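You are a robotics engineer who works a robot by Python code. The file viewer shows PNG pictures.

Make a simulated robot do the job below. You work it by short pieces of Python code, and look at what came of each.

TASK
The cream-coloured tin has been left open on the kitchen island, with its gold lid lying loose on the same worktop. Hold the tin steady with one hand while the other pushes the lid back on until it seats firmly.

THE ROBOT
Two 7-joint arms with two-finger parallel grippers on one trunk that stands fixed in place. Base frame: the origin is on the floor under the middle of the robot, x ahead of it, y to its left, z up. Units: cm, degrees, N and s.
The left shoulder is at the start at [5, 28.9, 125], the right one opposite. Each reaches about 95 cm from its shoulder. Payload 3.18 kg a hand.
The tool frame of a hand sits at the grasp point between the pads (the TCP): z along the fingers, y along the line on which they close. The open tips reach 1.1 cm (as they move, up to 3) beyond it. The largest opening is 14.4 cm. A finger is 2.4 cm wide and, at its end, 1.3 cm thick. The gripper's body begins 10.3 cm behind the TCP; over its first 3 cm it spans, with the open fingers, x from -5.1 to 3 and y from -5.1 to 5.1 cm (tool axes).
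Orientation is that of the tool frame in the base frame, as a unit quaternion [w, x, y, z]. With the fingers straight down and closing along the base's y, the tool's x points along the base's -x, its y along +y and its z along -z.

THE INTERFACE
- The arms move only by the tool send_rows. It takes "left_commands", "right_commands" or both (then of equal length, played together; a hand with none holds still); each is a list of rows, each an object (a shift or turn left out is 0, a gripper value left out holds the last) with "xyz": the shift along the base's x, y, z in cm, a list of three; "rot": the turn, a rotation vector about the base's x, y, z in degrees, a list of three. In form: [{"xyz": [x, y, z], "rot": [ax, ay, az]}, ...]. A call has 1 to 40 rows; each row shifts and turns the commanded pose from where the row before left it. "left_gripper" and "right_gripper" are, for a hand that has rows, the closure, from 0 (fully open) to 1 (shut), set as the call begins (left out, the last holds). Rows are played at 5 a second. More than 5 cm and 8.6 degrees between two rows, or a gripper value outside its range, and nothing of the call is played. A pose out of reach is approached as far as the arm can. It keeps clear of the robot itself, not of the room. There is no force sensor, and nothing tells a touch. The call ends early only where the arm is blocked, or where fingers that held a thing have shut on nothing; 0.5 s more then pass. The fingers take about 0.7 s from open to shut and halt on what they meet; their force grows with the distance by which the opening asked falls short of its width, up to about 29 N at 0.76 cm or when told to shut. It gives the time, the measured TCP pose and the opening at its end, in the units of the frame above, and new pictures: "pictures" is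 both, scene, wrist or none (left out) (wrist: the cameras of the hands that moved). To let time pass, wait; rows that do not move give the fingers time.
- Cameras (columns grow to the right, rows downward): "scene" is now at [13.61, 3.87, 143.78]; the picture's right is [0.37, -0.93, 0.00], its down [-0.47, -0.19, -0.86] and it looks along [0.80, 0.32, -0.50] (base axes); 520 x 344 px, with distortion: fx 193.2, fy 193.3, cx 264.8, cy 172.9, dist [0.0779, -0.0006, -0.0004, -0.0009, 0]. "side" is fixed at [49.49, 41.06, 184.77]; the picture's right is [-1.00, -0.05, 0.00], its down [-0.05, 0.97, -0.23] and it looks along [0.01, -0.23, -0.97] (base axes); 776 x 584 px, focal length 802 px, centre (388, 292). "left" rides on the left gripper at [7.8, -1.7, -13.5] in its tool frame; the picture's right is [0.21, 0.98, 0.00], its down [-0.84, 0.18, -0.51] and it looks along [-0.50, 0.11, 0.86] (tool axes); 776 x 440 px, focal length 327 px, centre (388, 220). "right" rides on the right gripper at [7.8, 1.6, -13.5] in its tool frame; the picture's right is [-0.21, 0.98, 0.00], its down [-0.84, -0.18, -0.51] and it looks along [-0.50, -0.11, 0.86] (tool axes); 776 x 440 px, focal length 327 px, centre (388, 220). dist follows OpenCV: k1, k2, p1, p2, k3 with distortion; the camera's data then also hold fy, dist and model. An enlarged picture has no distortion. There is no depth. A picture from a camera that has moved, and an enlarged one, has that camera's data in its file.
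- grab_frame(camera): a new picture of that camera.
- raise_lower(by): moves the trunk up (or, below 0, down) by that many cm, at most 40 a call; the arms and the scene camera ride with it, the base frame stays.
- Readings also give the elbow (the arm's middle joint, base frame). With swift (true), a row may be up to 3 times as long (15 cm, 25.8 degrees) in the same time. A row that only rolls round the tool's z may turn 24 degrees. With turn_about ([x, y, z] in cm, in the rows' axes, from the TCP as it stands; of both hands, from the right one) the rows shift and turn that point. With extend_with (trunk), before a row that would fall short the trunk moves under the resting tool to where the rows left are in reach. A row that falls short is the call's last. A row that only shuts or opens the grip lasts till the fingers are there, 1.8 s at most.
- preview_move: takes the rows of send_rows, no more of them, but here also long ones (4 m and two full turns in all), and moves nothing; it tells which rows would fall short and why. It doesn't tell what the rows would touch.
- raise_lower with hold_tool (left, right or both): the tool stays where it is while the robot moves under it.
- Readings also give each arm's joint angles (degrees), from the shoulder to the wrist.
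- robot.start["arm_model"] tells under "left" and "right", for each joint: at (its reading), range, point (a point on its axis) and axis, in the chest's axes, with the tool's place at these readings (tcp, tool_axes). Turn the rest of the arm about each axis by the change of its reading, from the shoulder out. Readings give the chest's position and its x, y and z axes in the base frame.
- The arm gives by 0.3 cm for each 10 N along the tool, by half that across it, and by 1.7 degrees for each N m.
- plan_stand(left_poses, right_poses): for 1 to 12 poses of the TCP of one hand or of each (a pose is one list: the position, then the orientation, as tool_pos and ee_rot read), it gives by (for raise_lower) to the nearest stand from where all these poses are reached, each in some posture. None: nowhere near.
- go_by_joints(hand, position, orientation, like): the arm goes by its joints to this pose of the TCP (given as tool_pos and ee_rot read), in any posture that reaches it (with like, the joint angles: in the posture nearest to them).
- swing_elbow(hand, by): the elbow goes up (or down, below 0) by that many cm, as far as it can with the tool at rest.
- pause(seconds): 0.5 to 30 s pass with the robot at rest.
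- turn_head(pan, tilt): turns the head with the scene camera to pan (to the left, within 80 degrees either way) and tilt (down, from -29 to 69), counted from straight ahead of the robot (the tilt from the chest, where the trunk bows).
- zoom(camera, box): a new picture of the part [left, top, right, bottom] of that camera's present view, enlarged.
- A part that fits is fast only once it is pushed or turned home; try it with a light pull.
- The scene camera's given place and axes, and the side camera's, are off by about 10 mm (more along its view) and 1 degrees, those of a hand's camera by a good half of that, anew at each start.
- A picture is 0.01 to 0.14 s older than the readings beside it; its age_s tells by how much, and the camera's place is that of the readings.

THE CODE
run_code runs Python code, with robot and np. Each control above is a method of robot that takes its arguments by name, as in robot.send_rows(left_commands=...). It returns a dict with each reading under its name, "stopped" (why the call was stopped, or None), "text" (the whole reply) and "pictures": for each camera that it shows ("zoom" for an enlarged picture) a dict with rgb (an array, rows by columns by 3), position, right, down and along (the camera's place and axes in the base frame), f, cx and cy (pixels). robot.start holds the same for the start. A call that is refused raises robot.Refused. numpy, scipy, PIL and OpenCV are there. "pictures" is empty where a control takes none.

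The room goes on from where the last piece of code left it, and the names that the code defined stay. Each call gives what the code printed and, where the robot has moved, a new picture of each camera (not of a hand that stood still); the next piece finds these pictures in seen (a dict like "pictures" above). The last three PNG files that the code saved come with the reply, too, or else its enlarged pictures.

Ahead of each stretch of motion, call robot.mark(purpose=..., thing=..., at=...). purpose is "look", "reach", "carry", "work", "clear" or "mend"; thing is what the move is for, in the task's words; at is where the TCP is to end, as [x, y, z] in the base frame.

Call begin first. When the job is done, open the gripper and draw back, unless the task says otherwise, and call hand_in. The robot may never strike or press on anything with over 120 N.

Request:
begin()

```text
The code runs in /workdir/runs/start0.
t: 0.0
left_tool_pos: [28.53, 30.74, 123.88]
left_ee_rot: [0.0, -0.001, 1.0, -0.002]
left_width: 14.43
left_joint angles: [114.0, 63.4, -65.6, 133.3, -108.3, 148.4, -159.1]
left_elbow: [21.32, 60.19, 133.71]
right_tool_pos: [41.72, 3.75, 118.16]
right_ee_rot: [0.0, 0.0, 1.0, 0.0]
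right_width: 14.37
right_joint angles: [111.3, 5.9, -84.2, 93.8, -108.1, 118.4, -129.7]
right_elbow: [38.91, -29.46, 138.32]
trunk travel left (down, up): [-32.9, 4.1]
chest position: [2.96, -0.04, 124.93]
chest axes: [[1.0, 0.0004, -0.0007], [-0.0004, 1.0, 0.0], [0.0007, 0.0, 1.0]]
head pan, tilt: [21.9, 30.3]
at 0 s; pictures: scene, right, left, side
```

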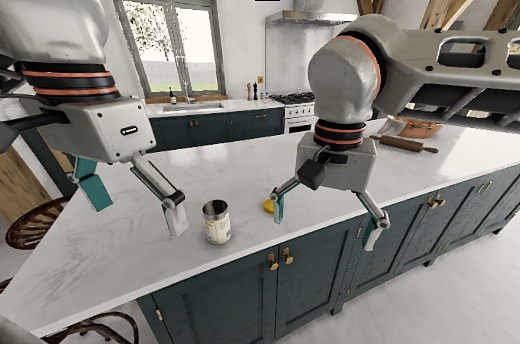

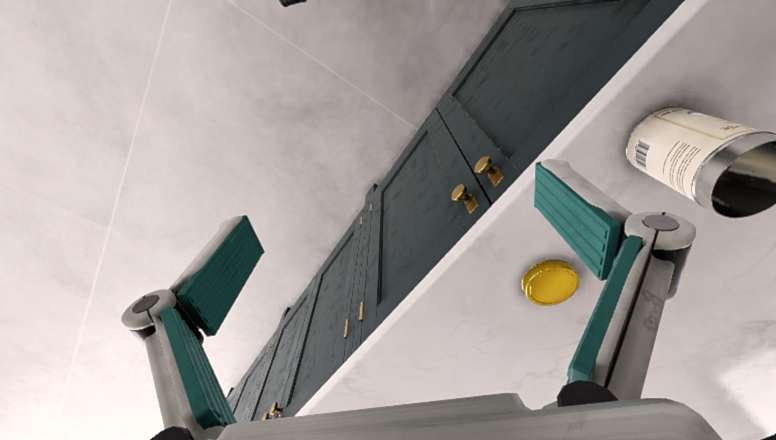

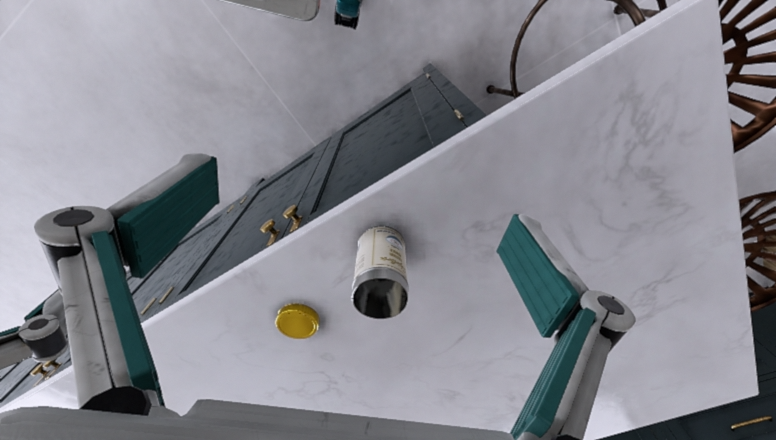

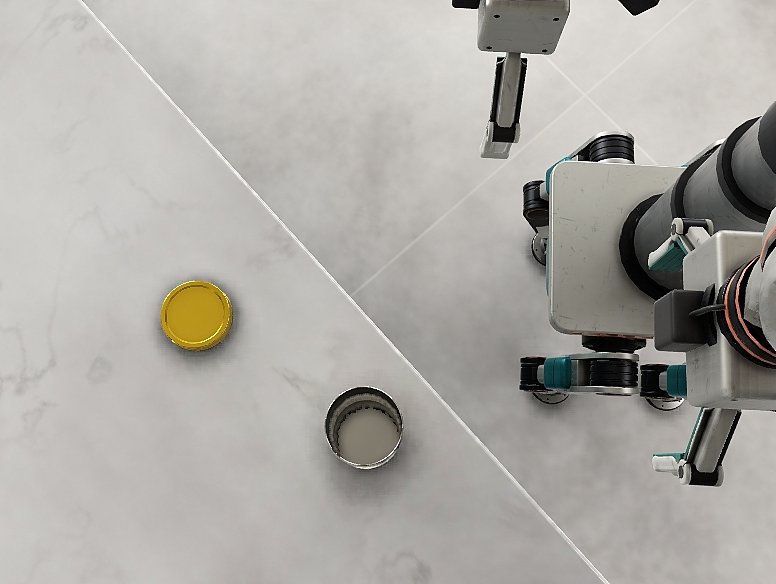

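```python
import numpy as np, cv2
from PIL import Image
S=robot.start
print(S.keys())
for k,p in S['pictures'].items():
    print(k,{a:(b if a!='rgb' else b.shape) for a,b in p.items()})
print(S['arm_model'])
Z={}
Z['side_lid']=robot.zoom(camera='side',box=[140,265,260,365])['pictures']['zoom']
Z['side_tin']=robot.zoom(camera='side',box=[300,375,430,485])['pictures']['zoom']
Z['scene']=robot.zoom(camera='scene',box=[190,180,290,255])['pictures']['zoom']
for k,p in Z.items():
    print(k,{a:(b if a!='rgb' else b.shape) for a,b in p.items()})
```

```text
dict_keys(['stopped', 'text', 't', 'left_tool_pos', 'left_ee_rot', 'left_width', 'left_joint angles', 'left_elbow', 'right_tool_pos', 'right_ee_rot', 'right_width', 'right_joint angles', 'right_elbow', 'trunk travel left (down, up)', 'chest position', 'chest axes', 'head pan, tilt', 'pictures', 'arm_model'])
scene {'position': array([ 13.61,   3.87, 143.78]), 'right': array([ 0.3741, -0.9274,  0.    ]), 'down': array([-0.4675, -0.1886, -0.8636]), 'along': array([ 0.8009,  0.3231, -0.5041]), 'f': 193.2, 'cx': 264.8, 'cy': 172.9, 'fy': 193.3, 'dist': array([ 0.0779, -0.0006, -0.0004, -0.0009,  0.    ]), 'model': 'radial', 'age_s': 0.03, 'rgb': (344, 520, 3)}
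right {'position': array([ 34.1 ,   5.52, 131.85]), 'right': array([2.088e-01, 9.780e-01, 1.000e-04]), 'down': array([ 0.8434, -0.1801,  0.5061]), 'along': array([ 0.495 , -0.1057, -0.8625]), 'f': 327.0, 'cx': 388.0, 'cy': 220.0, 'age_s': 0.051, 'rgb': (440, 776, 3)}
left {'position': array([ 20.66,  29.16, 137.17]), 'right': array([-0.2118,  0.9773, -0.0026]), 'down': array([0.8422, 0.1839, 0.5068]), 'along': array([ 0.4958,  0.1053, -0.8621]), 'f': 327.0, 'cx': 388.0, 'cy': 220.0, 'age_s': 0.021, 'rgb': (440, 776, 3)}
side {'position': array([ 49.49,  41.06, 184.77]), 'right': array([-0.9985, -0.0539,  0.    ]), 'down': array([-0.0524,  0.9714, -0.2316]), 'along': array([ 0.0125, -0.2313, -0.9728]), 'f': 802.3, 'cx': 388.0, 'cy': 292.0, 'age_s': 0.074, 'rgb': (584, 776, 3)}
{'left': {'at': [114.03, 63.42, -65.62, 133.26, -108.3, 148.38, -159.06], 'range': [[-66.0, 170.0], [-23.0, 147.0], [-147.0, 147.0], [2.0, 144.0], [-164.0, 164.0], [-164.0, 164.0], [-172.0, 172.0]], 'point': [[2.0, 21.56, 0.0], [2.0, 28.86, 0.0], [6.47, 38.62, 1.99], [18.68, 60.14, 8.85], [22.34, 51.52, 14.99], [25.53, 30.73, 23.93], [25.53, 30.72, 18.43]], 'axis': [[0.0, -1.0, 0.0], [-0.4071, 0.0, 0.9134], [-0.4087, -0.8943, -0.1822], [0.708, -0.1847, -0.6816], [-0.1393, 0.9097, -0.3912], [0.307, 0.811, 0.498], [-0.0009, 0.003, 1.0]], 'slides': [False, False, False, False, False, False, False], 'tcp': [25.55, 30.66, -1.17], 'tool_axes': [[-1.0, -0.0025, -0.0009], [-0.0025, 1.0, -0.003], [0.0009, -0.003, -1.0]]}, 'right': {'at': [111.33, 5.89, -84.22, 93.8, -108.14, 118.36, -129.75], 'range': [[-66.0, 170.0], [-23.0, 147.0], [-147.0, 147.0], [2.0, 144.0], [-164.0, 164.0], [-164.0, 164.0], [-172.0, 172.0]], 'point': [[2.0, -21.56, 0.0], [2.0, -28.86, 0.0], [12.12, -29.98, 3.95], [35.91, -29.5, 13.58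], [38.78, -18.93, 15.88], [38.72, 3.79, 18.32], [38.72, 3.8, 12.82]], 'axis': [[0.0, -1.0, 0.0], [0.3637, 0.0, -0.9315], [0.9266, -0.1027, 0.3618], [-0.3715, -0.1002, 0.923], [-0.0029, 0.9943, 0.1067], [-0.6653, 0.5547, -0.4996], [-0.0002, 0.0007, -1.0]], 'slides': [False, False, False, False, False, False, False], 'tcp': [38.71, 3.81, -6.78], 'tool_axes': [[-1.0, 0.001, 0.0002], [0.001, 1.0, 0.0007], [-0.0002, 0.0007, -1.0]]}}
side_lid {'position': array([ 49.49,  41.06, 184.77]), 'right': array([-0.9985, -0.0539,  0.    ]), 'down': array([-0.0524,  0.9714, -0.2316]), 'along': array([ 0.0125, -0.2313, -0.9728]), 'f': 4685.2, 'cx': 1485.9, 'cy': 157.7, 'age_s': 0.074, 'rgb': (584, 776, 3)}
side_tin {'position': array([ 49.49,  41.06, 184.77]), 'right': array([-0.9985, -0.0539,  0.    ]), 'down': array([-0.0524,  0.9714, -0.2316]), 'along': array([ 0.0125, -0.2313, -0.9728]), 'f': 4259.3, 'cx': 510.1, 'cy': -440.7, 'age_s': 0.074, 'rgb': (584, 776, 3)}
scene {'position': array([ 13.61,   3.87, 143.78]), 'right': array([ 0.3741, -0.9274,  0.    ]), 'down': array([-0.4675, -0.1886, -0.8636]), 'along': array([ 0.8009,  0.3231, -0.5041]), 'f': 906.4, 'cx': 374.1, 'cy': -33.2, 'age_s': 0.03, 'rgb': (347, 520, 3)}
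at 0 s; pictures: 002_zoom.png, 003_zoom.png, 004_zoom.png
```

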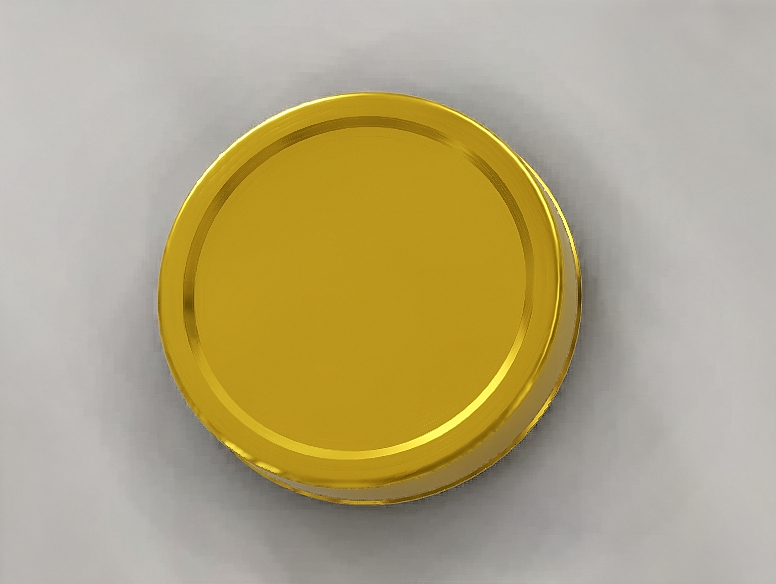

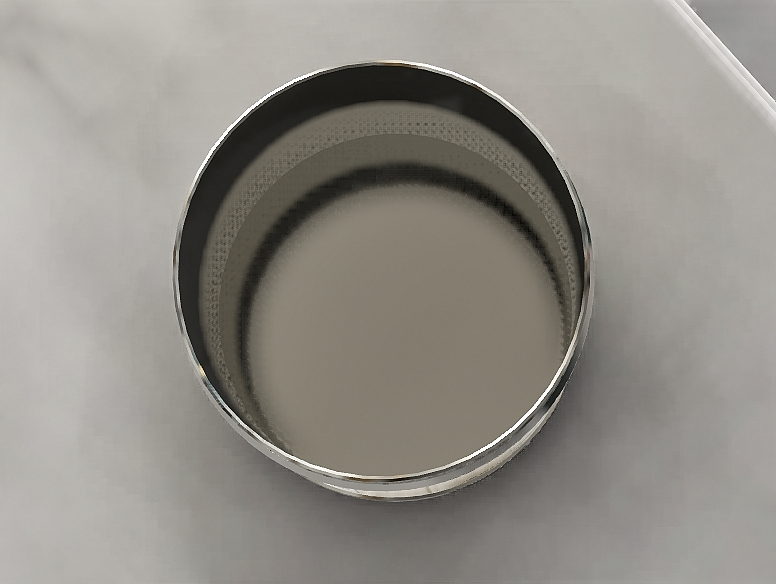

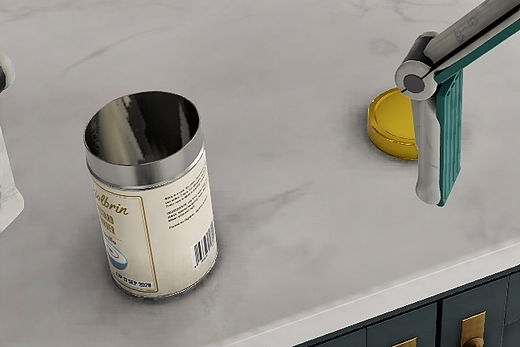

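```python
Z['left_tin']=robot.zoom(camera='left',box=[290,215,480,325])['pictures']['zoom']
Z['left_lid']=robot.zoom(camera='left',box=[235,285,365,359])['pictures']['zoom']
Z['right_lid']=robot.zoom(camera='right',box=[485,245,615,319])['pictures']['zoom']
for k,p in Z.items():
    print(k,{a:(b if a!='rgb' else b.shape) for a,b in p.items()})
```

```text
side_lid {'position': array([ 49.49,  41.06, 184.77]), 'right': array([-0.9985, -0.0539,  0.    ]), 'down': array([-0.0524,  0.9714, -0.2316]), 'along': array([ 0.0125, -0.2313, -0.9728]), 'f': 4685.2, 'cx': 1485.9, 'cy': 157.7, 'age_s': 0.074, 'rgb': (584, 776, 3)}
side_tin {'position': array([ 49.49,  41.06, 184.77]), 'right': array([-0.9985, -0.0539,  0.    ]), 'down': array([-0.0524,  0.9714, -0.2316]), 'along': array([ 0.0125, -0.2313, -0.9728]), 'f': 4259.3, 'cx': 510.1, 'cy': -440.7, 'age_s': 0.074, 'rgb': (584, 776, 3)}
scene {'position': array([ 13.61,   3.87, 143.78]), 'right': array([ 0.3741, -0.9274,  0.    ]), 'down': array([-0.4675, -0.1886, -0.8636]), 'along': array([ 0.8009,  0.3231, -0.5041]), 'f': 906.4, 'cx': 374.1, 'cy': -33.2, 'age_s': 0.03, 'rgb': (347, 520, 3)}
left_tin {'position': array([ 20.66,  29.16, 137.17]), 'right': array([-0.2118,  0.9773, -0.0026]), 'down': array([0.8422, 0.1839, 0.5068]), 'along': array([ 0.4958,  0.1053, -0.8621]), 'f': 1308.2, 'cx': 400.0, 'cy': 20.0, 'age_s': 0.021, 'rgb': (440, 776, 3)}
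left_lid {'position': array([ 20.66,  29.16, 137.17]), 'right': array([-0.2118,  0.9773, -0.0026]), 'down': array([0.8422, 0.1839, 0.5068]), 'along': array([ 0.4958,  0.1053, -0.8621]), 'f': 1944.6, 'cx': 911.2, 'cy': -386.5, 'age_s': 0.021, 'rgb': (440, 776, 3)}
right_lid {'position': array([ 34.1 ,   5.52, 131.85]), 'right': array([2.088e-01, 9.780e-01, 1.000e-04]), 'down': array([ 0.8434, -0.1801,  0.5061]), 'along': array([ 0.495 , -0.1057, -0.8625]), 'f': 1944.6, 'cx': -575.2, 'cy': -148.6, 'age_s': 0.051, 'rgb': (440, 776, 3)}
at 0 s; pictures: 005_zoom.png, 006_zoom.png, 007_zoom.png
```

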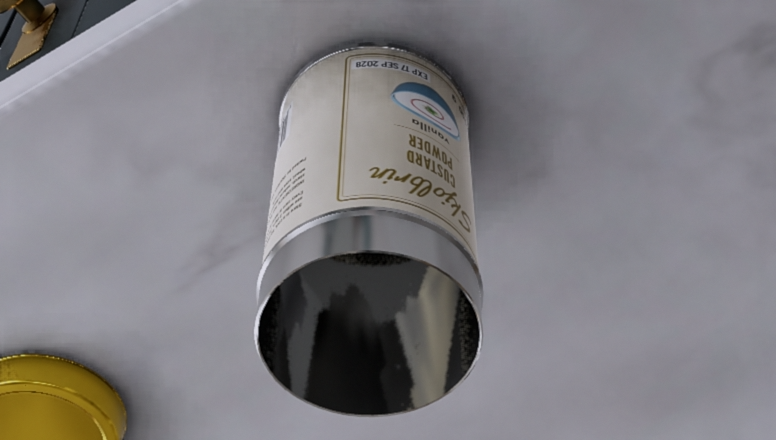

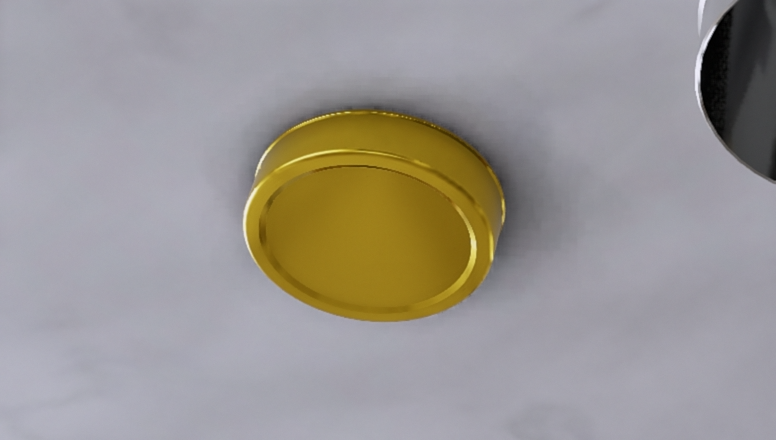

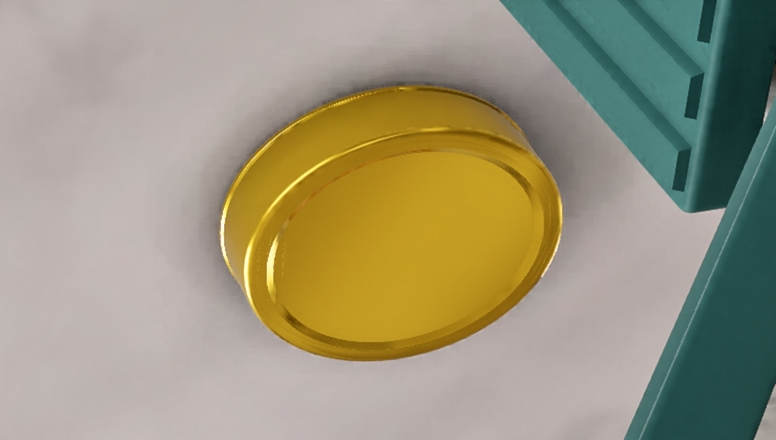

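```python
Z['right_tin']=robot.zoom(camera='right',box=[570,100,776,222])['pictures']['zoom']
from scipy.optimize import least_squares
from scipy.spatial.transform import Rotation as R
def ray(p,u,v):
    d=p['along']+p['right']*(u-p['cx'])/p['f']+p['down']*(v-p['cy'])/p['f']
    return d/np.linalg.norm(d)
def onz(p,u,v,z):
    d=ray(p,u,v); return p['position']+d*(z-p['position'][2])/d[2]
def proj(p,X):
    X=np.atleast_2d(X)-p['position']
    z=X@p['along']
    return np.stack([p['cx']+p['f']*(X@p['right'])/z,p['cy']+p['f']*(X@p['down'])/z],-1)
def tri(obs):
    A=np.zeros((3,3));b=np.zeros(3)
    for p,u,v in obs:
        d=ray(p,u,v);M=np.eye(3)-np.outer(d,d);A+=M;b+=M@p['position']
    X=np.linalg.solve(A,b)
    return X,[np.round(np.linalg.norm(np.cross(X-p['position'],ray(p,u,v))),2) for p,u,v in obs]
def circ(p,pts,z):
    P=np.array([onz(p,u,v,z)[:2] for u,v in pts])
    A=np.c_[2*P,np.ones(len(P))];s=np.linalg.lstsq(A,(P**2).sum(1),rcond=None)[0]
    r=np.sqrt(s[2]+s[0]**2+s[1]**2)
    return np.round([s[0],s[1],r,np.std(np.linalg.norm(P-s[:2],axis=1))],2)
print('tin',tri([(Z['side_tin'],383,271),(Z['scene'],142,129),(Z['left_tin'],368,333)]))
print('lid',tri([(Z['side_lid'],360,288),(Z['left_lid'],368,239),(Z['right_lid'],405,248)]))
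tinpts={'side_tin':[(383,61),(174,265),(591,265),(383,481),(232,126),(535,127),(240,423),(531,418)],
'scene':[(84,140),(199,116),(150,91),(134,166),(100,108),(185,148)],
'left_tin':[(255,330),(481,335),(368,251),(368,415),(290,391),(447,393)]}
lidpts={'side_lid':[(372,92),(158,305),(563,275),(352,488),(225,150),(503,146)],
'left_lid':[(243,225),(494,252),(385,322),(350,150),(290,296),(455,187)],
'right_lid':[(245,275),(562,218),(360,361),(435,128),(500,315),(300,178)]}
for z in [98,100,102,104,106]:
    print(z,[ (k,circ(Z[k],v,z)) for k,v in tinpts.items()])
for z in [88,90,92,94,96]:
    print(z,[ (k,circ(Z[k],v,z)) for k,v in lidpts.items()])
```

```text
tin (array([ 51.9119717 ,  35.45370196, 103.83661311]), [np.float64(0.34), np.float64(0.69), np.float64(0.72)])
lid (array([72.77455184, 22.89584662, 93.49126317]), [np.float64(0.35), np.float64(0.63), np.float64(0.34)])
98 [('side_tin', array([5.238e+01, 3.523e+01, 4.190e+00, 1.000e-02])), ('scene', array([5.706e+01, 4.063e+01, 4.400e+00, 4.000e-02])), ('left_tin', array([5.799e+01, 3.584e+01, 4.530e+00, 4.000e-02]))]
100 [('side_tin', array([5.231e+01, 3.536e+01, 4.090e+00, 1.000e-02])), ('scene', array([5.516e+01, 3.903e+01, 4.200e+00, 4.000e-02])), ('left_tin', array([5.608e+01, 3.550e+01, 4.300e+00, 4.000e-02]))]
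102 [('side_tin', array([5.224e+01, 3.550e+01, 4.000e+00, 1.000e-02])), ('scene', array([5.326e+01, 3.742e+01, 4.010e+00, 4.000e-02])), ('left_tin', array([5.418e+01, 3.516e+01, 4.070e+00, 3.000e-02]))]
104 [('side_tin', array([5.218e+01, 3.563e+01, 3.900e+00, 1.000e-02])), ('scene', array([5.137e+01, 3.581e+01, 3.820e+00, 4.000e-02])), ('left_tin', array([5.227e+01, 3.482e+01, 3.830e+00, 3.000e-02]))]
106 [('side_tin', array([5.211e+01, 3.577e+01, 3.800e+00, 1.000e-02])), ('scene', array([4.947e+01, 3.421e+01, 3.630e+00, 4.000e-02])), ('left_tin', array([5.037e+01, 3.448e+01, 3.600e+00, 3.000e-02]))]
88 [('side_lid', array([7.430e+01, 2.216e+01, 4.260e+00, 2.000e-02])), ('left_lid', array([7.883e+01, 2.152e+01, 4.460e+00, 5.000e-02])), ('right_lid', array([7.872e+01, 2.567e+01, 4.550e+00, 2.000e-02]))]
90 [('side_lid', array([7.378e+01, 2.255e+01, 4.170e+00, 2.000e-02])), ('left_lid', array([7.646e+01, 2.183e+01, 4.280e+00, 5.000e-02])), ('right_lid', array([7.668e+01, 2.475e+01, 4.340e+00, 2.000e-02]))]
92 [('side_lid', array([7.327e+01, 2.294e+01, 4.080e+00, 2.000e-02])), ('left_lid', array([7.410e+01, 2.214e+01, 4.100e+00, 5.000e-02])), ('right_lid', array([7.465e+01, 2.383e+01, 4.130e+00, 2.000e-02]))]
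94 [('side_lid', array([7.276e+01, 2.333e+01, 3.990e+00, 2.000e-02])), ('left_lid', array([7.173e+01, 2.245e+01, 3.920e+00, 4.000e-02])), ('right_lid', array([7.261e+01, 2.291e+01, 3.930e+00, 1.000e-02]))]
96 [('side_lid', array([7.225e+01, 2.373e+01, 3.910e+00, 2.000e-02])), ('left_lid', array([6.937e+01, 2.276e+01, 3.730e+00, 4.000e-02])), ('right_lid', array([7.058e+01, 2.199e+01, 3.720e+00, 1.000e-02]))]
at 0 s; pictures: 008_zoom.png
```

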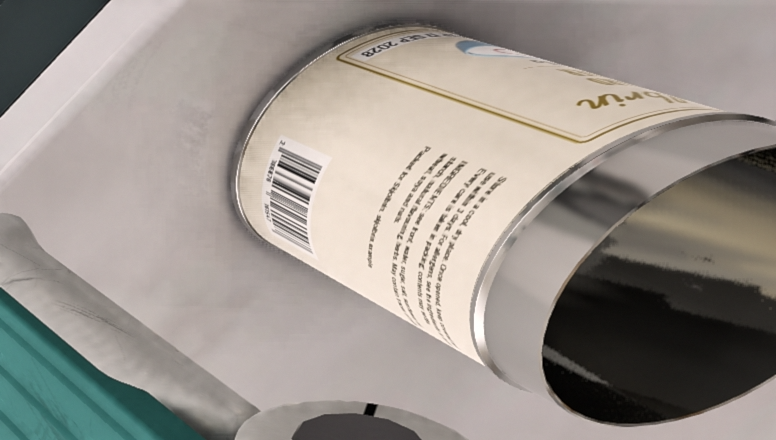

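```python
tinpts['right_tin']=[(543,352),(562,285),(620,220),(700,170),(770,146),(575,408),(640,425),(720,408),(770,382)]
for z in [102,103,103.5,104,105]:
    print(z,[ (k,circ(Z[k],v,z).tolist()) for k,v in tinpts.items()])
def zfit(p,pts,c,r):
    f=lambda z:[np.linalg.norm(onz(p,u,v,z[0])[:2]-c)-r for u,v in pts]
    best=min([least_squares(f,[z0]) for z0 in [88,91,95,100]],key=lambda s:s.cost)
    return np.round(best.x,2),np.round(best.fun,2)
ZT=103.7
for k,pts in {'left_tin':[(370,43),(300,72),(440,68)],'right_tin':[(234,185),(265,100),(340,42),(410,23)],'scene':[(112,277),(160,300),(205,281)]}.items():
    c=circ(Z[k],tinpts[k],ZT)
    print('bottom',k,c,zfit(Z[k],pts,c[:2],c[2]+0.08))
for k,pts in {'left_tin':[(370,210),(290,233),(450,233)],'right_tin':[(476,320),(505,240),(600,155),(700,115)],'scene':[(100,183),(140,190),(185,174)]}.items():
    c=circ(Z[k],tinpts[k],ZT)
    print('bead',k,c,zfit(Z[k],pts,c[:2],c[2]+0.08))
for k,pts in {'left_lid':[(370,110),(290,128),(460,141),(505,210)],'right_lid':[(221,235),(260,152),(340,98),(410,85),(480,98)],'side_lid':[(582,290),(380,505),(520,436)]}.items():
    c=circ(Z[k],lidpts[k],93.6)
    print('lidbottom',k,c,zfit(Z[k],pts,c[:2],c[2]+0.05))
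# counter edge
for z in [91,92]:
    print([onz(S['pictures']['side'],u,v,z) for u,v in [(80,0),(350,297),(608,583)]])
    print([onz(S['pictures']['left'],u,v,z) for u,v in [(700,0),(440,147),(145,326)]])
```

```text
102 [('side_tin', [52.24, 35.5, 4.0, 0.01]), ('scene', [53.26, 37.42, 4.01, 0.04]), ('left_tin', [54.18, 35.16, 4.07, 0.03]), ('right_tin', [54.53, 38.68, 4.21, 0.05])]
103 [('side_tin', [52.21, 35.56, 3.95, 0.01]), ('scene', [52.31, 36.62, 3.92, 0.04]), ('left_tin', [53.22, 34.99, 3.95, 0.03]), ('right_tin', [53.85, 37.57, 4.07, 0.05])]
103.5 [('side_tin', [52.19, 35.6, 3.92, 0.01]), ('scene', [51.84, 36.22, 3.87, 0.04]), ('left_tin', [52.75, 34.9, 3.89, 0.03]), ('right_tin', [53.51, 37.01, 4.0, 0.05])]
104 [('side_tin', [52.18, 35.63, 3.9, 0.01]), ('scene', [51.37, 35.81, 3.82, 0.04]), ('left_tin', [52.27, 34.82, 3.83, 0.03]), ('right_tin', [53.16, 36.46, 3.93, 0.05])]
105 [('side_tin', [52.14, 35.7, 3.85, 0.01]), ('scene', [50.42, 35.01, 3.72, 0.04]), ('left_tin', [51.32, 34.65, 3.72, 0.03]), ('right_tin', [52.48, 35.35, 3.79, 0.05])]
bottom left_tin [5.256e+01 3.487e+01 3.870e+00 3.000e-02] (array([90.71]), array([ 0.01,  0.09, -0.08]))
bottom right_tin [5.337e+01 3.679e+01 3.970e+00 5.000e-02] (array([90.69]), array([-0.04,  0.03, -0.02,  0.08]))
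bottom scene [5.165e+01 3.606e+01 3.850e+00 4.000e-02] (array([91.11]), array([-0.06, -0.06,  0.09]))
bead left_tin [5.256e+01 3.487e+01 3.870e+00 3.000e-02] (array([101.61]), array([-0.07,  0.01,  0.08]))
bead right_tin [5.337e+01 3.679e+01 3.970e+00 5.000e-02] (array([101.63]), array([ 0.02,  0.01, -0.05,  0.03]))
bead scene [5.165e+01 3.606e+01 3.850e+00 4.000e-02] (array([101.68]), array([ 0.05, -0.02, -0.01]))
lidbottom left_lid [7.220e+01 2.239e+01 3.950e+00 5.000e-02] (array([91.93]), array([ 0.01,  0.04, -0.05,  0.07]))
lidbottom right_lid [7.302e+01 2.310e+01 3.970e+00 1.000e-02] (array([91.96]), array([ 0.  , -0.08,  0.03,  0.03,  0.03]))
lidbottom side_lid [7.286e+01 2.326e+01 4.010e+00 2.000e-02] (array([91.97]), array([ 0.05,  0.03, -0.05]))
[array([ 93.27618174, -18.47864721,  91.        ]), array([55.21356757, 19.62598608, 91.        ]), array([24.61846678, 50.48788514, 91.        ])]
[array([10.20840347, 64.16606133, 91.        ]), array([33.63125739, 39.55467287, 91.        ]), array([82.11078741, -8.08321011, 91.        ])]
[array([ 92.80922875, -17.84370376,  92.        ]), array([55.15252921, 19.8545668 , 92.        ]), array([24.88370655, 50.38734248, 92.        ])]
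[array([10.4347755 , 63.40786203, 92.        ]), array([33.35031182, 39.32953375, 92.        ]), array([80.77981952, -7.27655622, 92.        ])]
at 0 s; pictures: none, as the robot has not moved
```

```python
np.set_printoptions(suppress=True,precision=2,linewidth=160)
def adj(p,e):
    q=dict(p);Rm=R.from_rotvec(np.radians(e[3:])).as_matrix()
    q['position']=p['position']+e[:3]
    for a in['right','down','along']:q[a]=Rm@p[a]
    return q
cams=['side','scene','left','right']
obs=[]
for k,v in tinpts.items(): obs.append((k,'tinrim',v))
for k,v in lidpts.items(): obs.append((k,'lidtop',v))
for k,v in {'left_tin':[(370,43),(300,72),(440,68)],'right_tin':[(234,185),(265,100),(340,42),(410,23)],'scene':[(112,277),(160,300),(205,281)]}.items(): obs.append((k,'tinbot',v))
for k,v in {'left_lid':[(370,110),(290,128),(460,141),(505,210)],'right_lid':[(221,235),(260,152),(340,98),(410,85),(480,98)],'side_lid':[(582,290),(380,505),(520,436)]}.items(): obs.append((k,'lidbot',v))
def res(x):
    tx,ty,lx,ly,z0,ht,hl,rt,rl,rtb,rlb=x[:11];E=x[11:].reshape(4,6)
    G={'tinrim':(tx,ty,z0+ht,rt),'tinbot':(tx,ty,z0+.05,rtb),'lidtop':(lx,ly,z0+hl,rl),'lidbot':(lx,ly,z0+.05,rlb)}
    r=[]
    for k,g,pts in obs:
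        p=adj(Z[k],E[cams.index(k.split('_')[0])]);c=G[g]
        r+=[(np.linalg.norm(onz(p,u,v,c[2])[:2]-c[:2])-c[3])/0.05 for u,v in pts]
    for i,s in enumerate([1,1,.55,.55]): r+=list(E[i]/(s*0.65))
    r+=[(rtb-rt-0.08)/0.06,(rlb-rl-0.05)/0.05]
    return np.array(r)
s=least_squares(res,np.r_[52,35.5,72.8,23,91.5,12.7,1.8,3.9,4,3.95,4.05,np.zeros(24)])
print(s.x[:11],s.cost);print(s.x[11:].reshape(4,6));print(np.sqrt(np.diag(np.linalg.inv(s.jac.T@s.jac)))[:11])
for c in ['left','right']:
    Image.fromarray(S['pictures'][c]['rgb']).resize((1552,880),Image.LANCZOS).save(c+'_big.png')
```

```text
[52.12 35.33 72.59 22.93 91.96 12.61  1.65  3.82  3.97  3.9   4.06] 24.937906393358883
[[ 0.17 -0.24 -0.82 -0.11  0.11 -0.17]
 [ 0.56 -0.25  0.77  0.04  0.22 -0.47]
 [ 0.09  0.45  0.07  0.41 -0.18 -0.2 ]
 [-0.31 -0.3  -0.06 -0.35 -0.16  0.56]]
[0.38 0.32 0.59 0.31 0.63 0.17 0.05 0.04 0.05 0.05 0.05]
at 0 s; pictures: left_big.png, right_big.png
```

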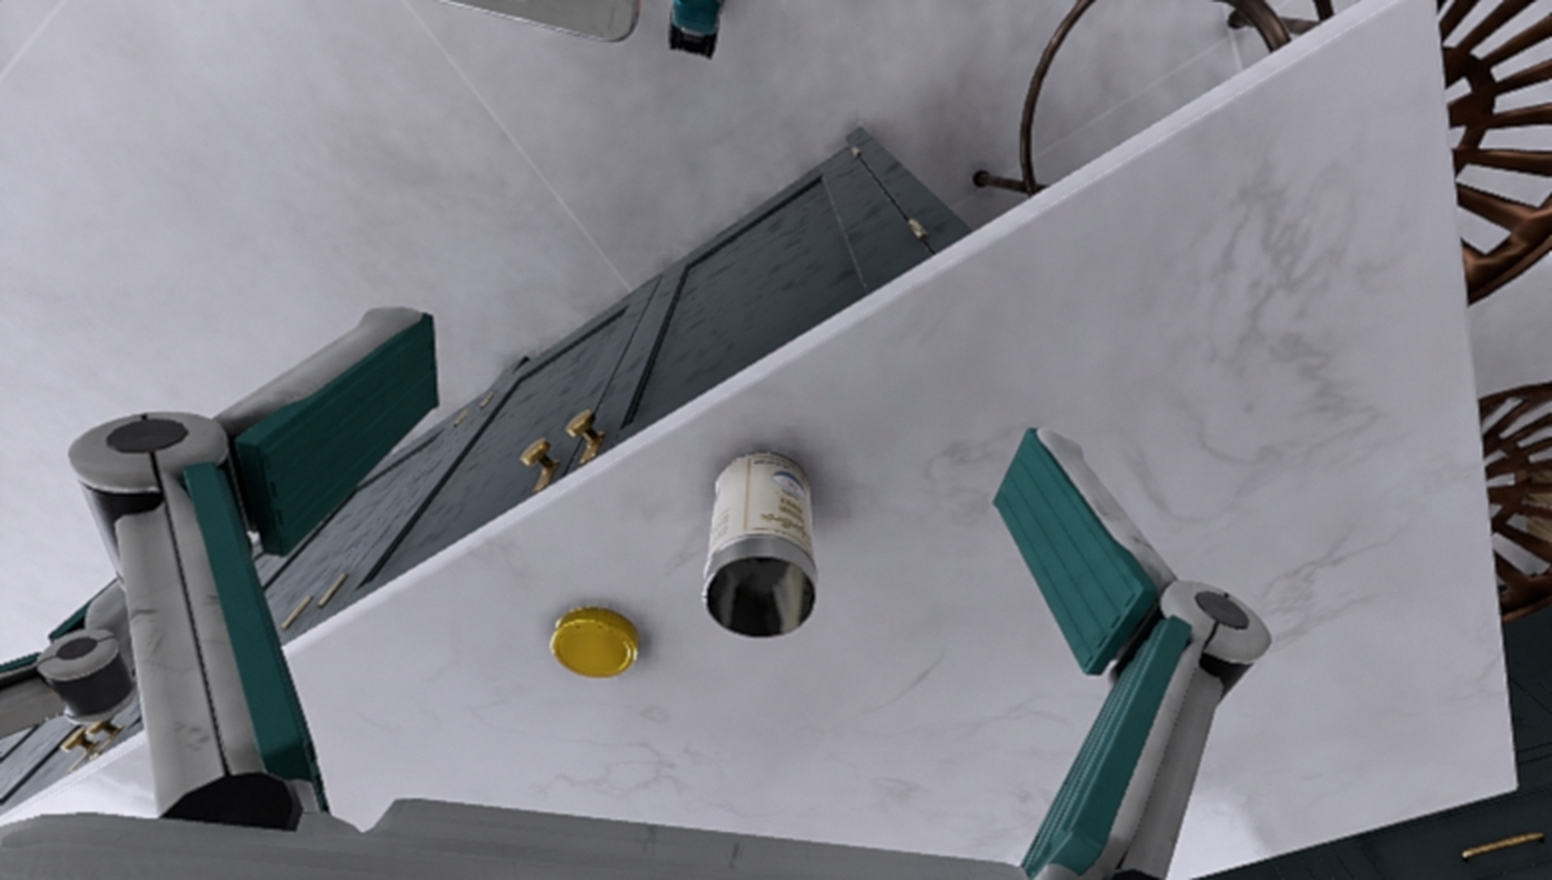

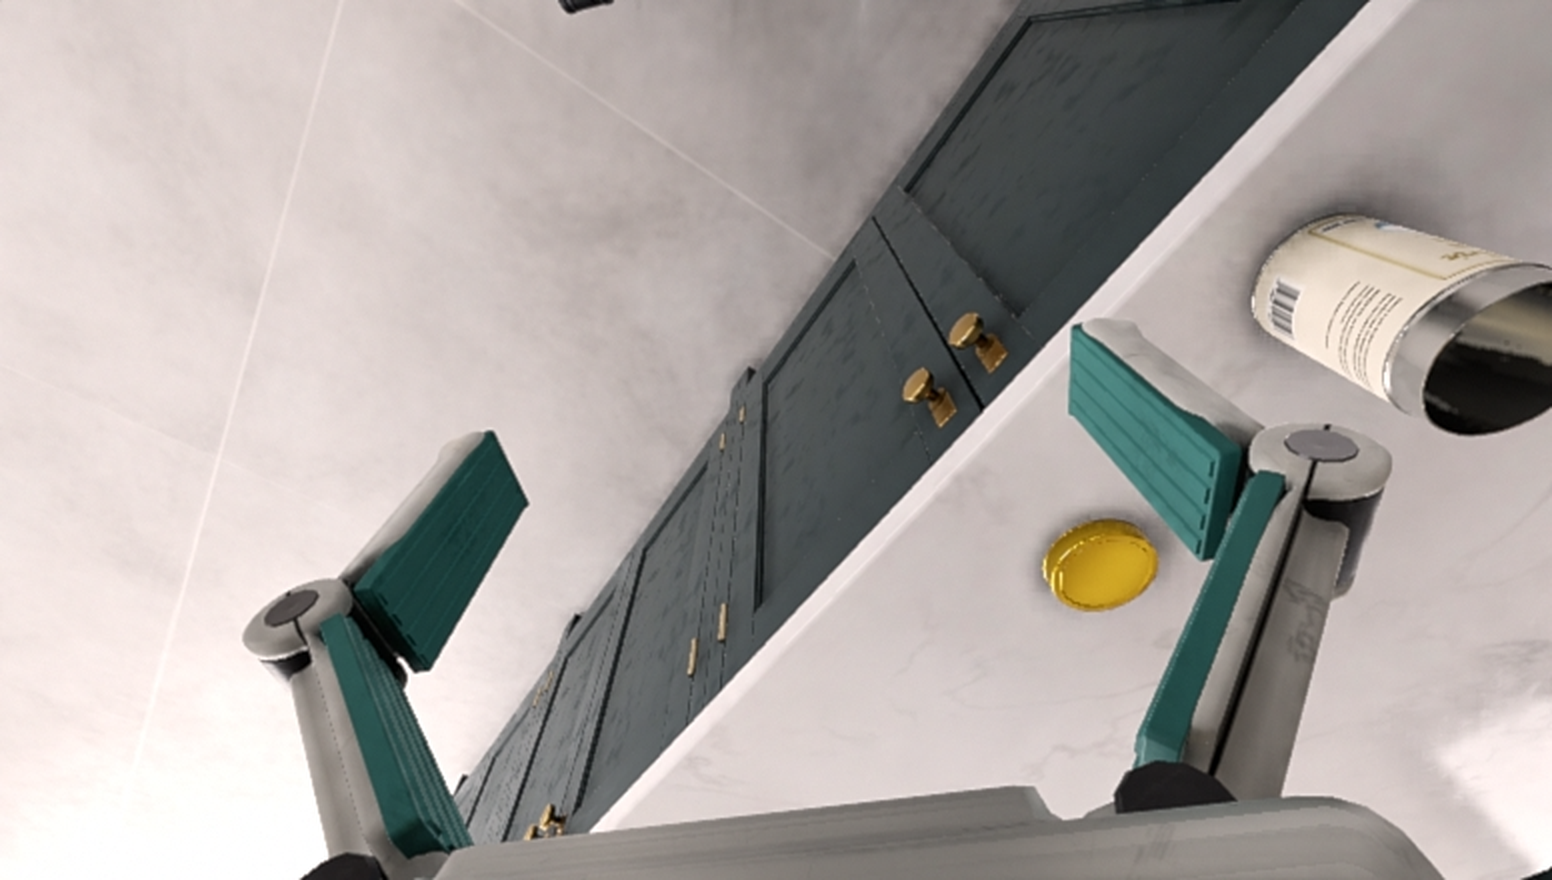

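```python
def q2R(q): return R.from_quat([q[1],q[2],q[3],q[0]])
def R2q(r):
    q=r.as_quat(); return [q[3],q[0],q[1],q[2]]
DOWN=q2R([0,0,1,0])
def down(yaw): return R.from_euler('z',yaw,degrees=True)*DOWN
def sideR(az,tilt,up=True):
    a,t=np.radians([az,tilt])
    z=np.array([np.cos(a)*np.cos(t),np.sin(a)*np.cos(t),-np.sin(t)])
    x=np.array([np.cos(a)*np.sin(t),np.sin(a)*np.sin(t),np.cos(t)])*(1 if up else -1)
    return R.from_matrix(np.c_[x,np.cross(z,x),z])
def P(p,r): return [float(v) for v in list(p)+R2q(r)]
for name,kw in {'R lid':dict(right_poses=[P([72.6,22.9,95.2],down(0))]),'L lid':dict(left_poses=[P([72.6,22.9,95.2],down(0)),P([72.6,22.9,105],down(0)),P([52.1,35.3,106],down(0))]),
 'R tin':dict(right_poses=[P([51,34,97.5],sideR(50,15))])}.items():
    try: print(name,robot.plan_stand(**kw)['text'])
    except Exception as e: print(name,e)
def one(p0,r0,p1,r1): return {'xyz':(np.array(p1)-p0).tolist(),'rot':np.degrees((r1*r0.inv()).as_rotvec()).tolist()}
pl,rl=np.array(S['left_tool_pos']),q2R(S['left_ee_rot'])
pr,rr=np.array(S['right_tool_pos']),q2R(S['right_ee_rot'])
print(robot.preview_move(left_commands=[one(pl,rl,[72.6,22.9,105],down(0)),{'xyz':[0,0,-10]}])['text'])
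for up in [True,False]:
    o=one(pr,rr,[41,22,102],sideR(50,15,up));print(o)
    print(robot.preview_move(right_commands=[o,{'xyz':[10,12,-4.5]}])['text'])
```

```text
R lid by: None
L lid by: -20.0
R tin by: -10.0
left hand would fall short: row 1, 2 (row 1: joint 7 at its end (1 is at the shoulder); short by 8.0 cm and 0.0 degrees; another posture of the arm reaches the last pose; with extend_with the robot looks for a place from which the rows are in reach)
{'xyz': [-0.7199999999999989, 18.25, -16.159999999999997], 'rot': [82.4675571928546, 38.45525346836344, -107.47381296996143]}
every row is in reach
{'xyz': [-0.7199999999999989, 18.25, -16.159999999999997], 'rot': [32.59565541087394, -69.90160860716402, 42.479485175839656]}
right hand would fall short: row 1, 2 (row 1: the arm would meet the robot's body; short by 7.1 cm and 26.0 degrees; another posture of the arm reaches the last pose; with extend_with the robot looks for a place from which the rows are in reach)
at 0 s; pictures: scene, side
```

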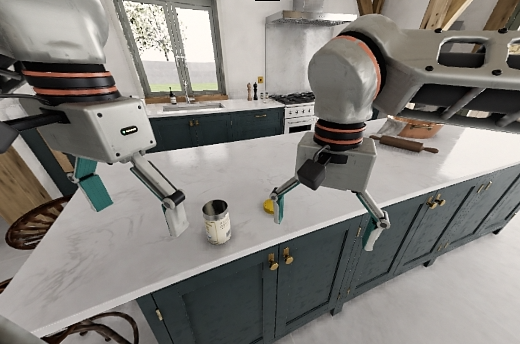

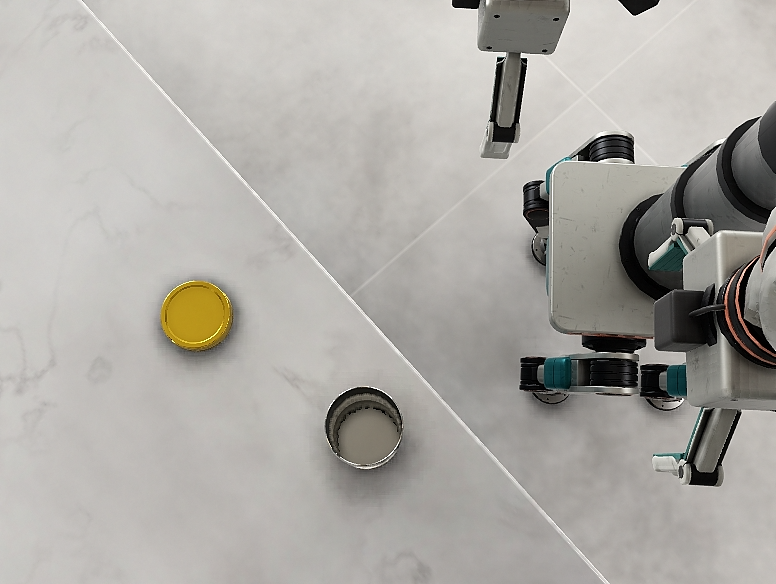

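```python
AM=S['arm_model']
def fk(h,q,chest=np.array(S['chest position']),pts=False):
    m=AM[h];Rm=np.eye(3);t=np.zeros(3);J=[]
    for i in range(7):
        a=np.array(m['axis'][i]);p=np.array(m['point'][i]);J.append(Rm@p+t+chest)
        Ri=R.from_rotvec(a/np.linalg.norm(a)*np.radians(q[i]-m['at'][i])).as_matrix()
        t=Rm@(p-Ri@p)+t;Rm=Rm@Ri
    pos=Rm@np.array(m['tcp'])+t+chest;rot=R.from_matrix(Rm@np.array(m['tool_axes']).T)
    return (pos,rot,np.array(J)) if pts else (pos,rot)
def ik(h,p,r,q0,chest=np.array(S['chest position'])):
    rg=np.array(AM[h]['range'])
    def f(q):
        a,b=fk(h,q,chest);return np.r_[a-p,np.degrees((b*r.inv()).as_rotvec())*.5,(q-q0)*0.003]
    s=least_squares(f,np.clip(q0,rg[:,0]+.1,rg[:,1]-.1),bounds=(rg[:,0],rg[:,1]));return s.x,np.linalg.norm(s.fun[:6])
for yaw in [-90,-60,-40,-20,20,40,60,90]:
    print(yaw,robot.preview_move(left_commands=[one(pl,rl,[58,26,113],down(yaw)),{'xyz':[14.6,-3.1,-11]},{'xyz':[0,0,-7]},{'xyz':[-5,3,14]},{'xyz':[-15.5,9.4,1]},{'xyz':[0,0,-5]}])['text'])
for yaw in [-45,45]:
    q=np.array(S['left_joint angles'])
    for t in np.linspace(0.1,1,10):
        q,e=ik('left',pl+t*(np.array([72.6,22.9,95])-pl),down(yaw*t),q)
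    print(yaw,q,e,fk('left',q,pts=True)[2][3])
    q,e=ik('left',np.array([52.1,35.3,106]),down(yaw),q);print(q,e,fk('left',q,pts=True)[2][3])
q=np.array(S['right_joint angles']);rv=(sideR(50,15)*rr.inv()).as_rotvec()
for t in np.linspace(0.1,1,10):
    q,e=ik('right',pr+t*(np.array([43,24.5,101])-pr),R.from_rotvec(rv*t)*rr,q);print(q,round(e,2),fk('right',q,pts=True)[2][[3,5]].ravel())
q,e=ik('right',np.array([52,35,97.5]),sideR(50,15),q);print(q,round(e,2),fk('right',q,pts=True)[2][[3,5]].ravel())
```

```text
-90 left hand would fall short: row 1, 2, 3, 4, 5, 6 (row 1: joint 7 at its end (1 is at the shoulder); short by 25.6 cm and 73.0 degrees; another posture of the arm reaches the last pose; with extend_with the robot looks for a place from which the rows are in reach)
-60 left hand would fall short: row 1, 2, 3, 4, 5, 6 (row 1: joint 7 at its end (1 is at the shoulder); short by 22.6 cm and 42.0 degrees; another posture of the arm reaches the last pose; with extend_with the robot looks for a place from which the rows are in reach)
-40 left hand would fall short: row 1, 2, 3, 4, 5, 6 (row 1: joint 7 at its end (1 is at the shoulder); short by 18.0 cm and 24.0 degrees; another posture of the arm reaches the last pose; with extend_with the robot looks for a place from which the rows are in reach)
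-20 left hand would fall short: row 1, 2, 3, 4, 5, 6 (row 1: joint 7 at its end (1 is at the shoulder); short by 9.1 cm and 6.0 degrees; another posture of the arm reaches the last pose; with extend_with the robot looks for a place from which the rows are in reach)
20 every row is in reach
40 every row is in reach
60 every row is in reach
90 every row is in reach
-45 [ 113.05   16.84 -142.54   83.54  -90.04   50.39 -172.  ] 11.10884292569187 [ 38.5   37.53 136.5 ]
[ 138.89   42.04 -147.    121.25  -99.8    66.19 -172.  ] 9.021384711364368 [ 25.47  51.92 144.44]
45 [  82.57   13.49  -79.59   39.12 -136.42  109.22 -145.15] 0.002262762330972354 [ 40.85  34.32 120.82]
[  87.07   56.55  -76.41  104.22 -133.51  126.35 -132.1 ] 0.00236367277879049 [ 27.57  57.52 124.51]
[ 103.62    7.75  -79.31   95.27 -109.12  112.82 -115.65] 0.0 [ 40.28 -30.76 134.09  43.19   2.09 141.23]
[  95.54    9.56  -74.51   98.3  -111.5   106.31 -101.01] 0.0 [ 41.1  -31.98 129.28  43.89   0.34 138.59]
[  87.17   11.07  -70.26  102.37 -115.68   99.34  -86.24] 0.0 [ 41.26 -33.   124.19  43.81  -1.27 135.39]
[  78.52   12.01  -66.85  106.96 -122.13   92.41  -71.46] 0.0 [ 40.68 -33.66 118.93  42.95  -2.52 131.72]
[  69.55   12.1   -64.46  111.47 -131.32   86.11  -56.83] 0.0 [ 39.33 -33.77 113.55  41.37  -3.21 127.71]
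[  60.15   11.04  -63.08  115.24 -143.53   81.01  -42.73] 0.0 [ 37.11 -33.13 108.11  39.18  -3.17 123.48]
[  50.07    8.55  -62.51  117.62 -158.41   77.24  -29.87] 0.0 [ 33.8  -31.57 102.67  36.51  -2.28 119.2 ]
[  62.71   12.55  -80.43  116.26 -164.     57.64    8.75] 1.62 [ 37.37 -33.8  108.79  35.32  -0.85 115.75]
[  40.32    7.52  -64.48  111.01 -164.     55.12   -5.98] 5.87 [ 29.57 -30.87  98.    36.88  -0.61 111.03]
[ -12.05  -23.    -37.07  106.68 -164.     42.7   -60.5 ] 6.53 [  0.56 -12.94  92.36  29.28   2.82 100.45]
[  21.53  -23.    -45.03   72.53 -164.     28.89  -28.22] 5.71 [ 19.   -12.64  95.38  40.71  12.72 100.25]
at 0 s; pictures: scene, side
```

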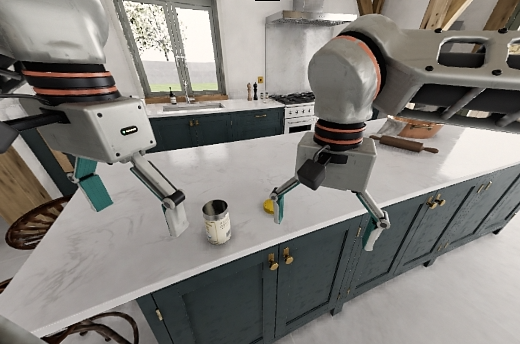

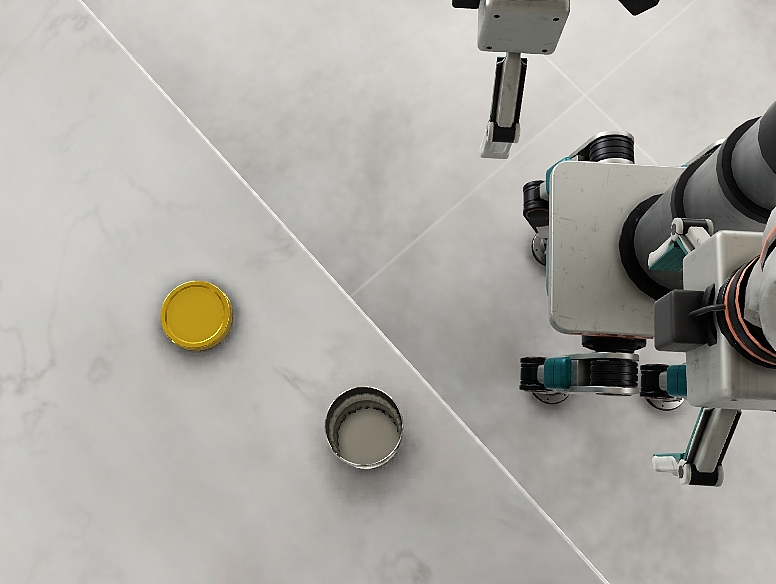

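```python
TIN=np.array([52.1,35.3]);LID=np.array([72.6,22.9])
for az,tilt in [(50,15),(50,22),(60,15),(60,22),(70,15),(70,22),(80,20)]:
    rs=sideR(az,tilt);zt=rs.as_matrix()[:,2]
    g=np.r_[TIN,97.5]+zt*0.0;pre=g-zt*11
    q=np.array(S['right_joint angles']);rv=(rs*rr.inv()).as_rotvec()
    for t in np.linspace(0.1,1,10): q,e=ik('right',pr+t*(pre-pr),R.from_rotvec(rv*t)*rr,q)
    q2,e2=ik('right',g,rs,q)
    print(az,tilt,pre,q,round(e,2),q2,round(e2,2),fk('right',q2,pts=True)[2][3])
    Lr=[one(pl,rl,[72.6,22.9,103],down(35)),{'xyz':[0,0,-8]},{'xyz':[-5,3,15]},{'xyz':[-15.5,9.4,1]},{'xyz':[0,0,-6]}]
    Rr=[one(pr,rr,pre,rs),{'xyz':(zt*11).tolist()},{},{},{}]
    print(robot.preview_move(left_commands=Lr,right_commands=Rr)['text'])
```

```text
50 15 [ 45.27  27.16 100.35] [  -4.19  -23.    -37.85   99.13 -164.     39.82  -54.14] 6.5 [  22.44  -23.    -45.58   71.71 -164.     28.56  -27.04] 5.74 [ 19.44 -12.62  95.6 ]
right hand would fall short: row 2 (row 2: the arm would meet the robot's body; short by 1.6 cm and 0.0 degrees; the last pose is in reach with the trunk moved by -5.0 cm; with extend_with the robot looks for a place from which the rows are in reach)
50 22 [ 45.54  27.49 101.62] [ 117.68  -23.   -122.85   99.27 -164.     53.27  107.39] 5.18 [  92.13  -23.   -116.79   71.99 -164.     41.72   83.58] 4.01 [ 37.4  -12.11 124.73]
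right hand would fall short: row 1, 2, 3, 4, 5 (row 1: joint 5 at its end (1 is at the shoulder); short by 5.5 cm and 27.0 degrees; the last pose is in reach with the trunk moved by -5.0 cm; with extend_with the robot looks for a place from which the rows are in reach)
60 15 [ 46.79  26.1  100.35] [  15.52  -11.1   -45.34   99.35 -164.     49.78  -34.4 ] 3.39 [  25.84  -23.    -46.88   72.42 -164.     36.38  -28.99] 1.85 [ 21.1  -12.58  96.51]
every row is in reach
60 22 [ 47.    26.47 101.62] [  60.97    3.31  -80.75   99.28 -164.     49.8    25.74] 3.72 [  58.8   -12.39  -81.83   72.13 -164.     37.31   25.79] 2.12 [ 35.03 -18.07 107.24]
right hand would fall short: row 2 (row 2: the arm would meet the robot's body; short by 2.0 cm and 0.0 degrees; another posture of the arm reaches the last pose; with extend_with the robot looks for a place from which the rows are in reach)
70 15 [ 48.47  25.32 100.35] [  27.45   -4.45  -51.53   98.33 -157.44   51.21  -27.19] 0.0 [  33.45  -18.65  -52.1    71.39 -150.57   38.33  -32.74] 0.0 [ 25.14 -14.92  97.87]
every row is in reach
70 22 [ 48.61  25.72 101.62] [  35.9    -4.02  -55.69   98.69 -162.18   60.49  -18.79] 0.0 [  38.96  -18.17  -55.82   71.68 -156.81   46.34  -24.04] 0.0 [ 27.57 -15.09  99.77]
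every row is in reach
80 20 [ 50.31  25.12 101.26] [  40.3    -1.65  -53.83   90.81 -137.79   55.43  -37.01] 0.0 [  42.84  -17.25  -54.57   65.27 -132.87   45.61  -46.2 ] 0.0 [ 29.41 -15.67 101.23]
every row is in reach
at 0 s; pictures: scene, side
```

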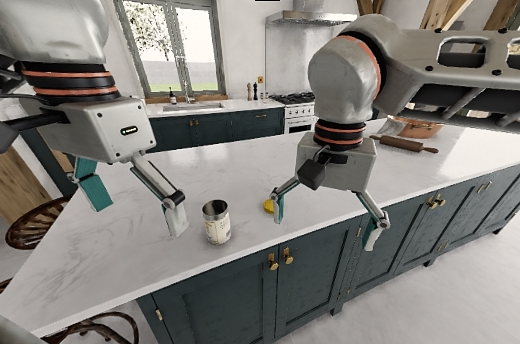

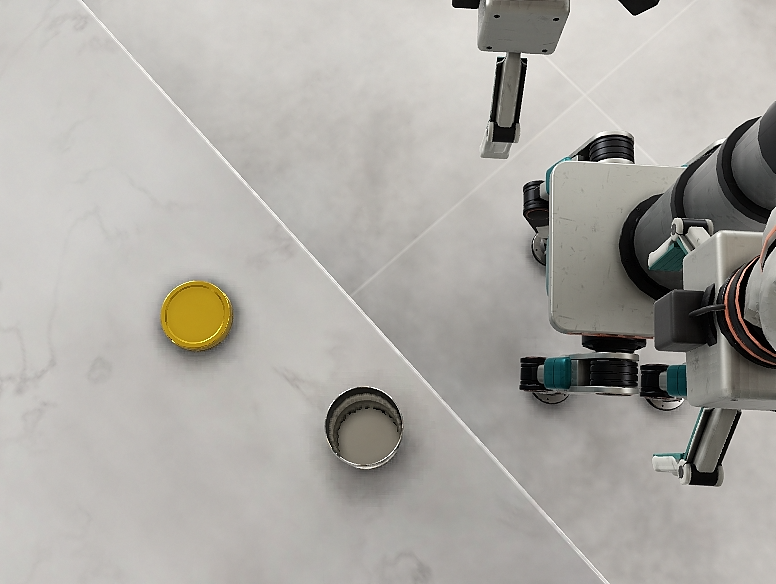

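```python
def ease(n,a=0.2):
    t=(np.arange(n)+.5)/n;v=np.minimum(1,np.minimum(t,1-t)/a+0.15);s=np.cumsum(v);return s/s[-1]
def bez(C,s):
    C=[np.array(c,float) for c in C]
    u=np.linspace(0,1,400)[:,None];Q=[c[None] for c in C]
    while len(Q)>1: Q=[(1-u)*a+u*b for a,b in zip(Q[:-1],Q[1:])]
    Q=Q[0];L=np.r_[0,np.cumsum(np.linalg.norm(np.diff(Q,axis=0),axis=1))]
    if L[-1]<1e-9: return np.repeat(Q[:1],len(s),0)
    return np.stack([np.interp(s*L[-1],L,Q[:,i]) for i in range(3)],1)
def path(C,r0,r1,n,a=0.2):
    s=ease(n,a);rv=(r1*r0.inv()).as_rotvec()
    return [(p,R.from_rotvec(rv*t)*r0) for p,t in zip(bez(C,s),s)]
def rows(p0,r0,pp):
    out=[]
    for p,r in pp: out.append(one(p0,r0,p,r));p0,r0=np.array(p),r
    return out
def handpts(h,p,r,w):
    L=[(0,s*(w/2+.7),z,1.4) for s in(-1,1) for z in(1.5,-1,-4)]+[(0,s*4.5,-8,2) for s in(-1,1)]+[(-1,0,-14,6.5),(0,0,-20,5),(0,0,-25,6),(7.8,1.6 if h=='right' else -1.7,-14.5,3.5)]
    L=np.array(L);return r.apply(L[:,:3])+p,L[:,3]
def clear(a,b):
    return (np.linalg.norm(a[0][:,None]-b[0][None],axis=2)-a[1][:,None]-b[1][None]).min()
RS=sideR(75,17);zt=RS.as_matrix()[:,2];RL=down(35)
pre=np.r_[TIN,97.5]-zt*12
n=26
PL=path([pl,[66,28,123],[72.4,22.9,102]],rl,RL,n);PR=path([pr,[44,7,106],pre],rr,RS,n)
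Lr=rows(pl,rl,PL);Rr=rows(pr,rr,PR)
print(max(np.linalg.norm(r['rot']) for r in Rr),max(np.linalg.norm(r['xyz']) for r in Lr))
for (a,b),(c,d) in zip(PL,PR):
    A=handpts('left',a,b,10.5);B=handpts('right',c,d,14.4)
    print(a,c,round(clear(A,B),1),round((B[0][:,2]-B[1]).min(),1),round((np.linalg.norm(B[0][:,:2]-TIN,axis=1)-B[1]-3.9).min(),1))
print(robot.preview_move(left_commands=Lr+[{'xyz':[0,0,-7]}],right_commands=Rr+[{'xyz':(zt*12).tolist()}])['text'])
```

```text
5.449735461018868 2.386212728805377
[ 29.12  30.7  123.86] [ 41.78   3.83 117.86] 15.5 114.9 20.4
[ 30.16  30.62 123.83] [ 41.88   3.99 117.32] 14.9 114.1 20.1
[ 31.66  30.5  123.77] [ 42.04   4.25 116.56] 14.1 113.1 19.6
[ 33.61  30.35 123.66] [ 42.25   4.63 115.58] 13.2 111.9 19.1
[ 35.98  30.14 123.48] [ 42.53   5.16 114.43] 12.1 110.4 18.3
[ 38.35  29.93 123.25] [ 42.82   5.76 113.31] 11.1 109.0 17.6
[ 40.71  29.71 122.95] [ 43.12   6.44 112.24] 10.2 107.7 16.9
[ 43.05  29.47 122.6 ] [ 43.44   7.18 111.22] 9.5 106.5 16.2
[ 45.39  29.22 122.17] [ 43.76   7.98 110.25] 8.9 105.3 15.5
[ 47.7   28.95 121.66] [ 44.09   8.83 109.32] 8.5 104.3 14.8
[ 50.    28.66 121.07] [ 44.43   9.73 108.45] 8.3 103.4 14.1
[ 52.26  28.35 120.39] [ 44.78  10.68 107.63] 8.3 102.6 13.5
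[ 54.49  28.03 119.6 ] [ 45.13  11.67 106.86] 8.5 101.8 12.9
[ 56.67  27.68 118.7 ] [ 45.49  12.69 106.14] 8.9 101.2 12.3
[ 58.8   27.31 117.68] [ 45.84  13.74 105.46] 9.4 100.6 11.8
[ 60.85  26.91 116.53] [ 46.2   14.82 104.83] 10.1 100.2 11.2
[ 62.81  26.49 115.23] [ 46.56  15.92 104.24] 10.8 99.8 10.8
[ 64.65  26.05 113.79] [ 46.92  17.04 103.68] 11.6 99.5 10.3
[ 66.37  25.58 112.2 ] [ 47.28  18.17 103.17] 12.3 99.3 9.8
[ 67.92  25.08 110.46] [ 47.64  19.33 102.68] 11.7 99.1 9.4
[ 69.31  24.57 108.58] [ 48.    20.49 102.23] 11.1 99.1 8.9
[ 70.5   24.05 106.59] [ 48.36  21.67 101.81] 10.5 99.0 8.5
[ 71.34  23.61 104.87] [ 48.66  22.64 101.49] 10.2 98.9 8.1
[ 71.89  23.27 103.51] [ 48.88  23.4  101.25] 10.0 98.3 7.8
[ 72.23  23.03 102.55] [ 49.04  23.92 101.09] 9.8 97.9 7.6
[ 72.4  22.9 102. ] [ 49.13  24.22 101.01] 9.8 97.6 7.5
every row is in reach
at 0 s; pictures: scene, side
```

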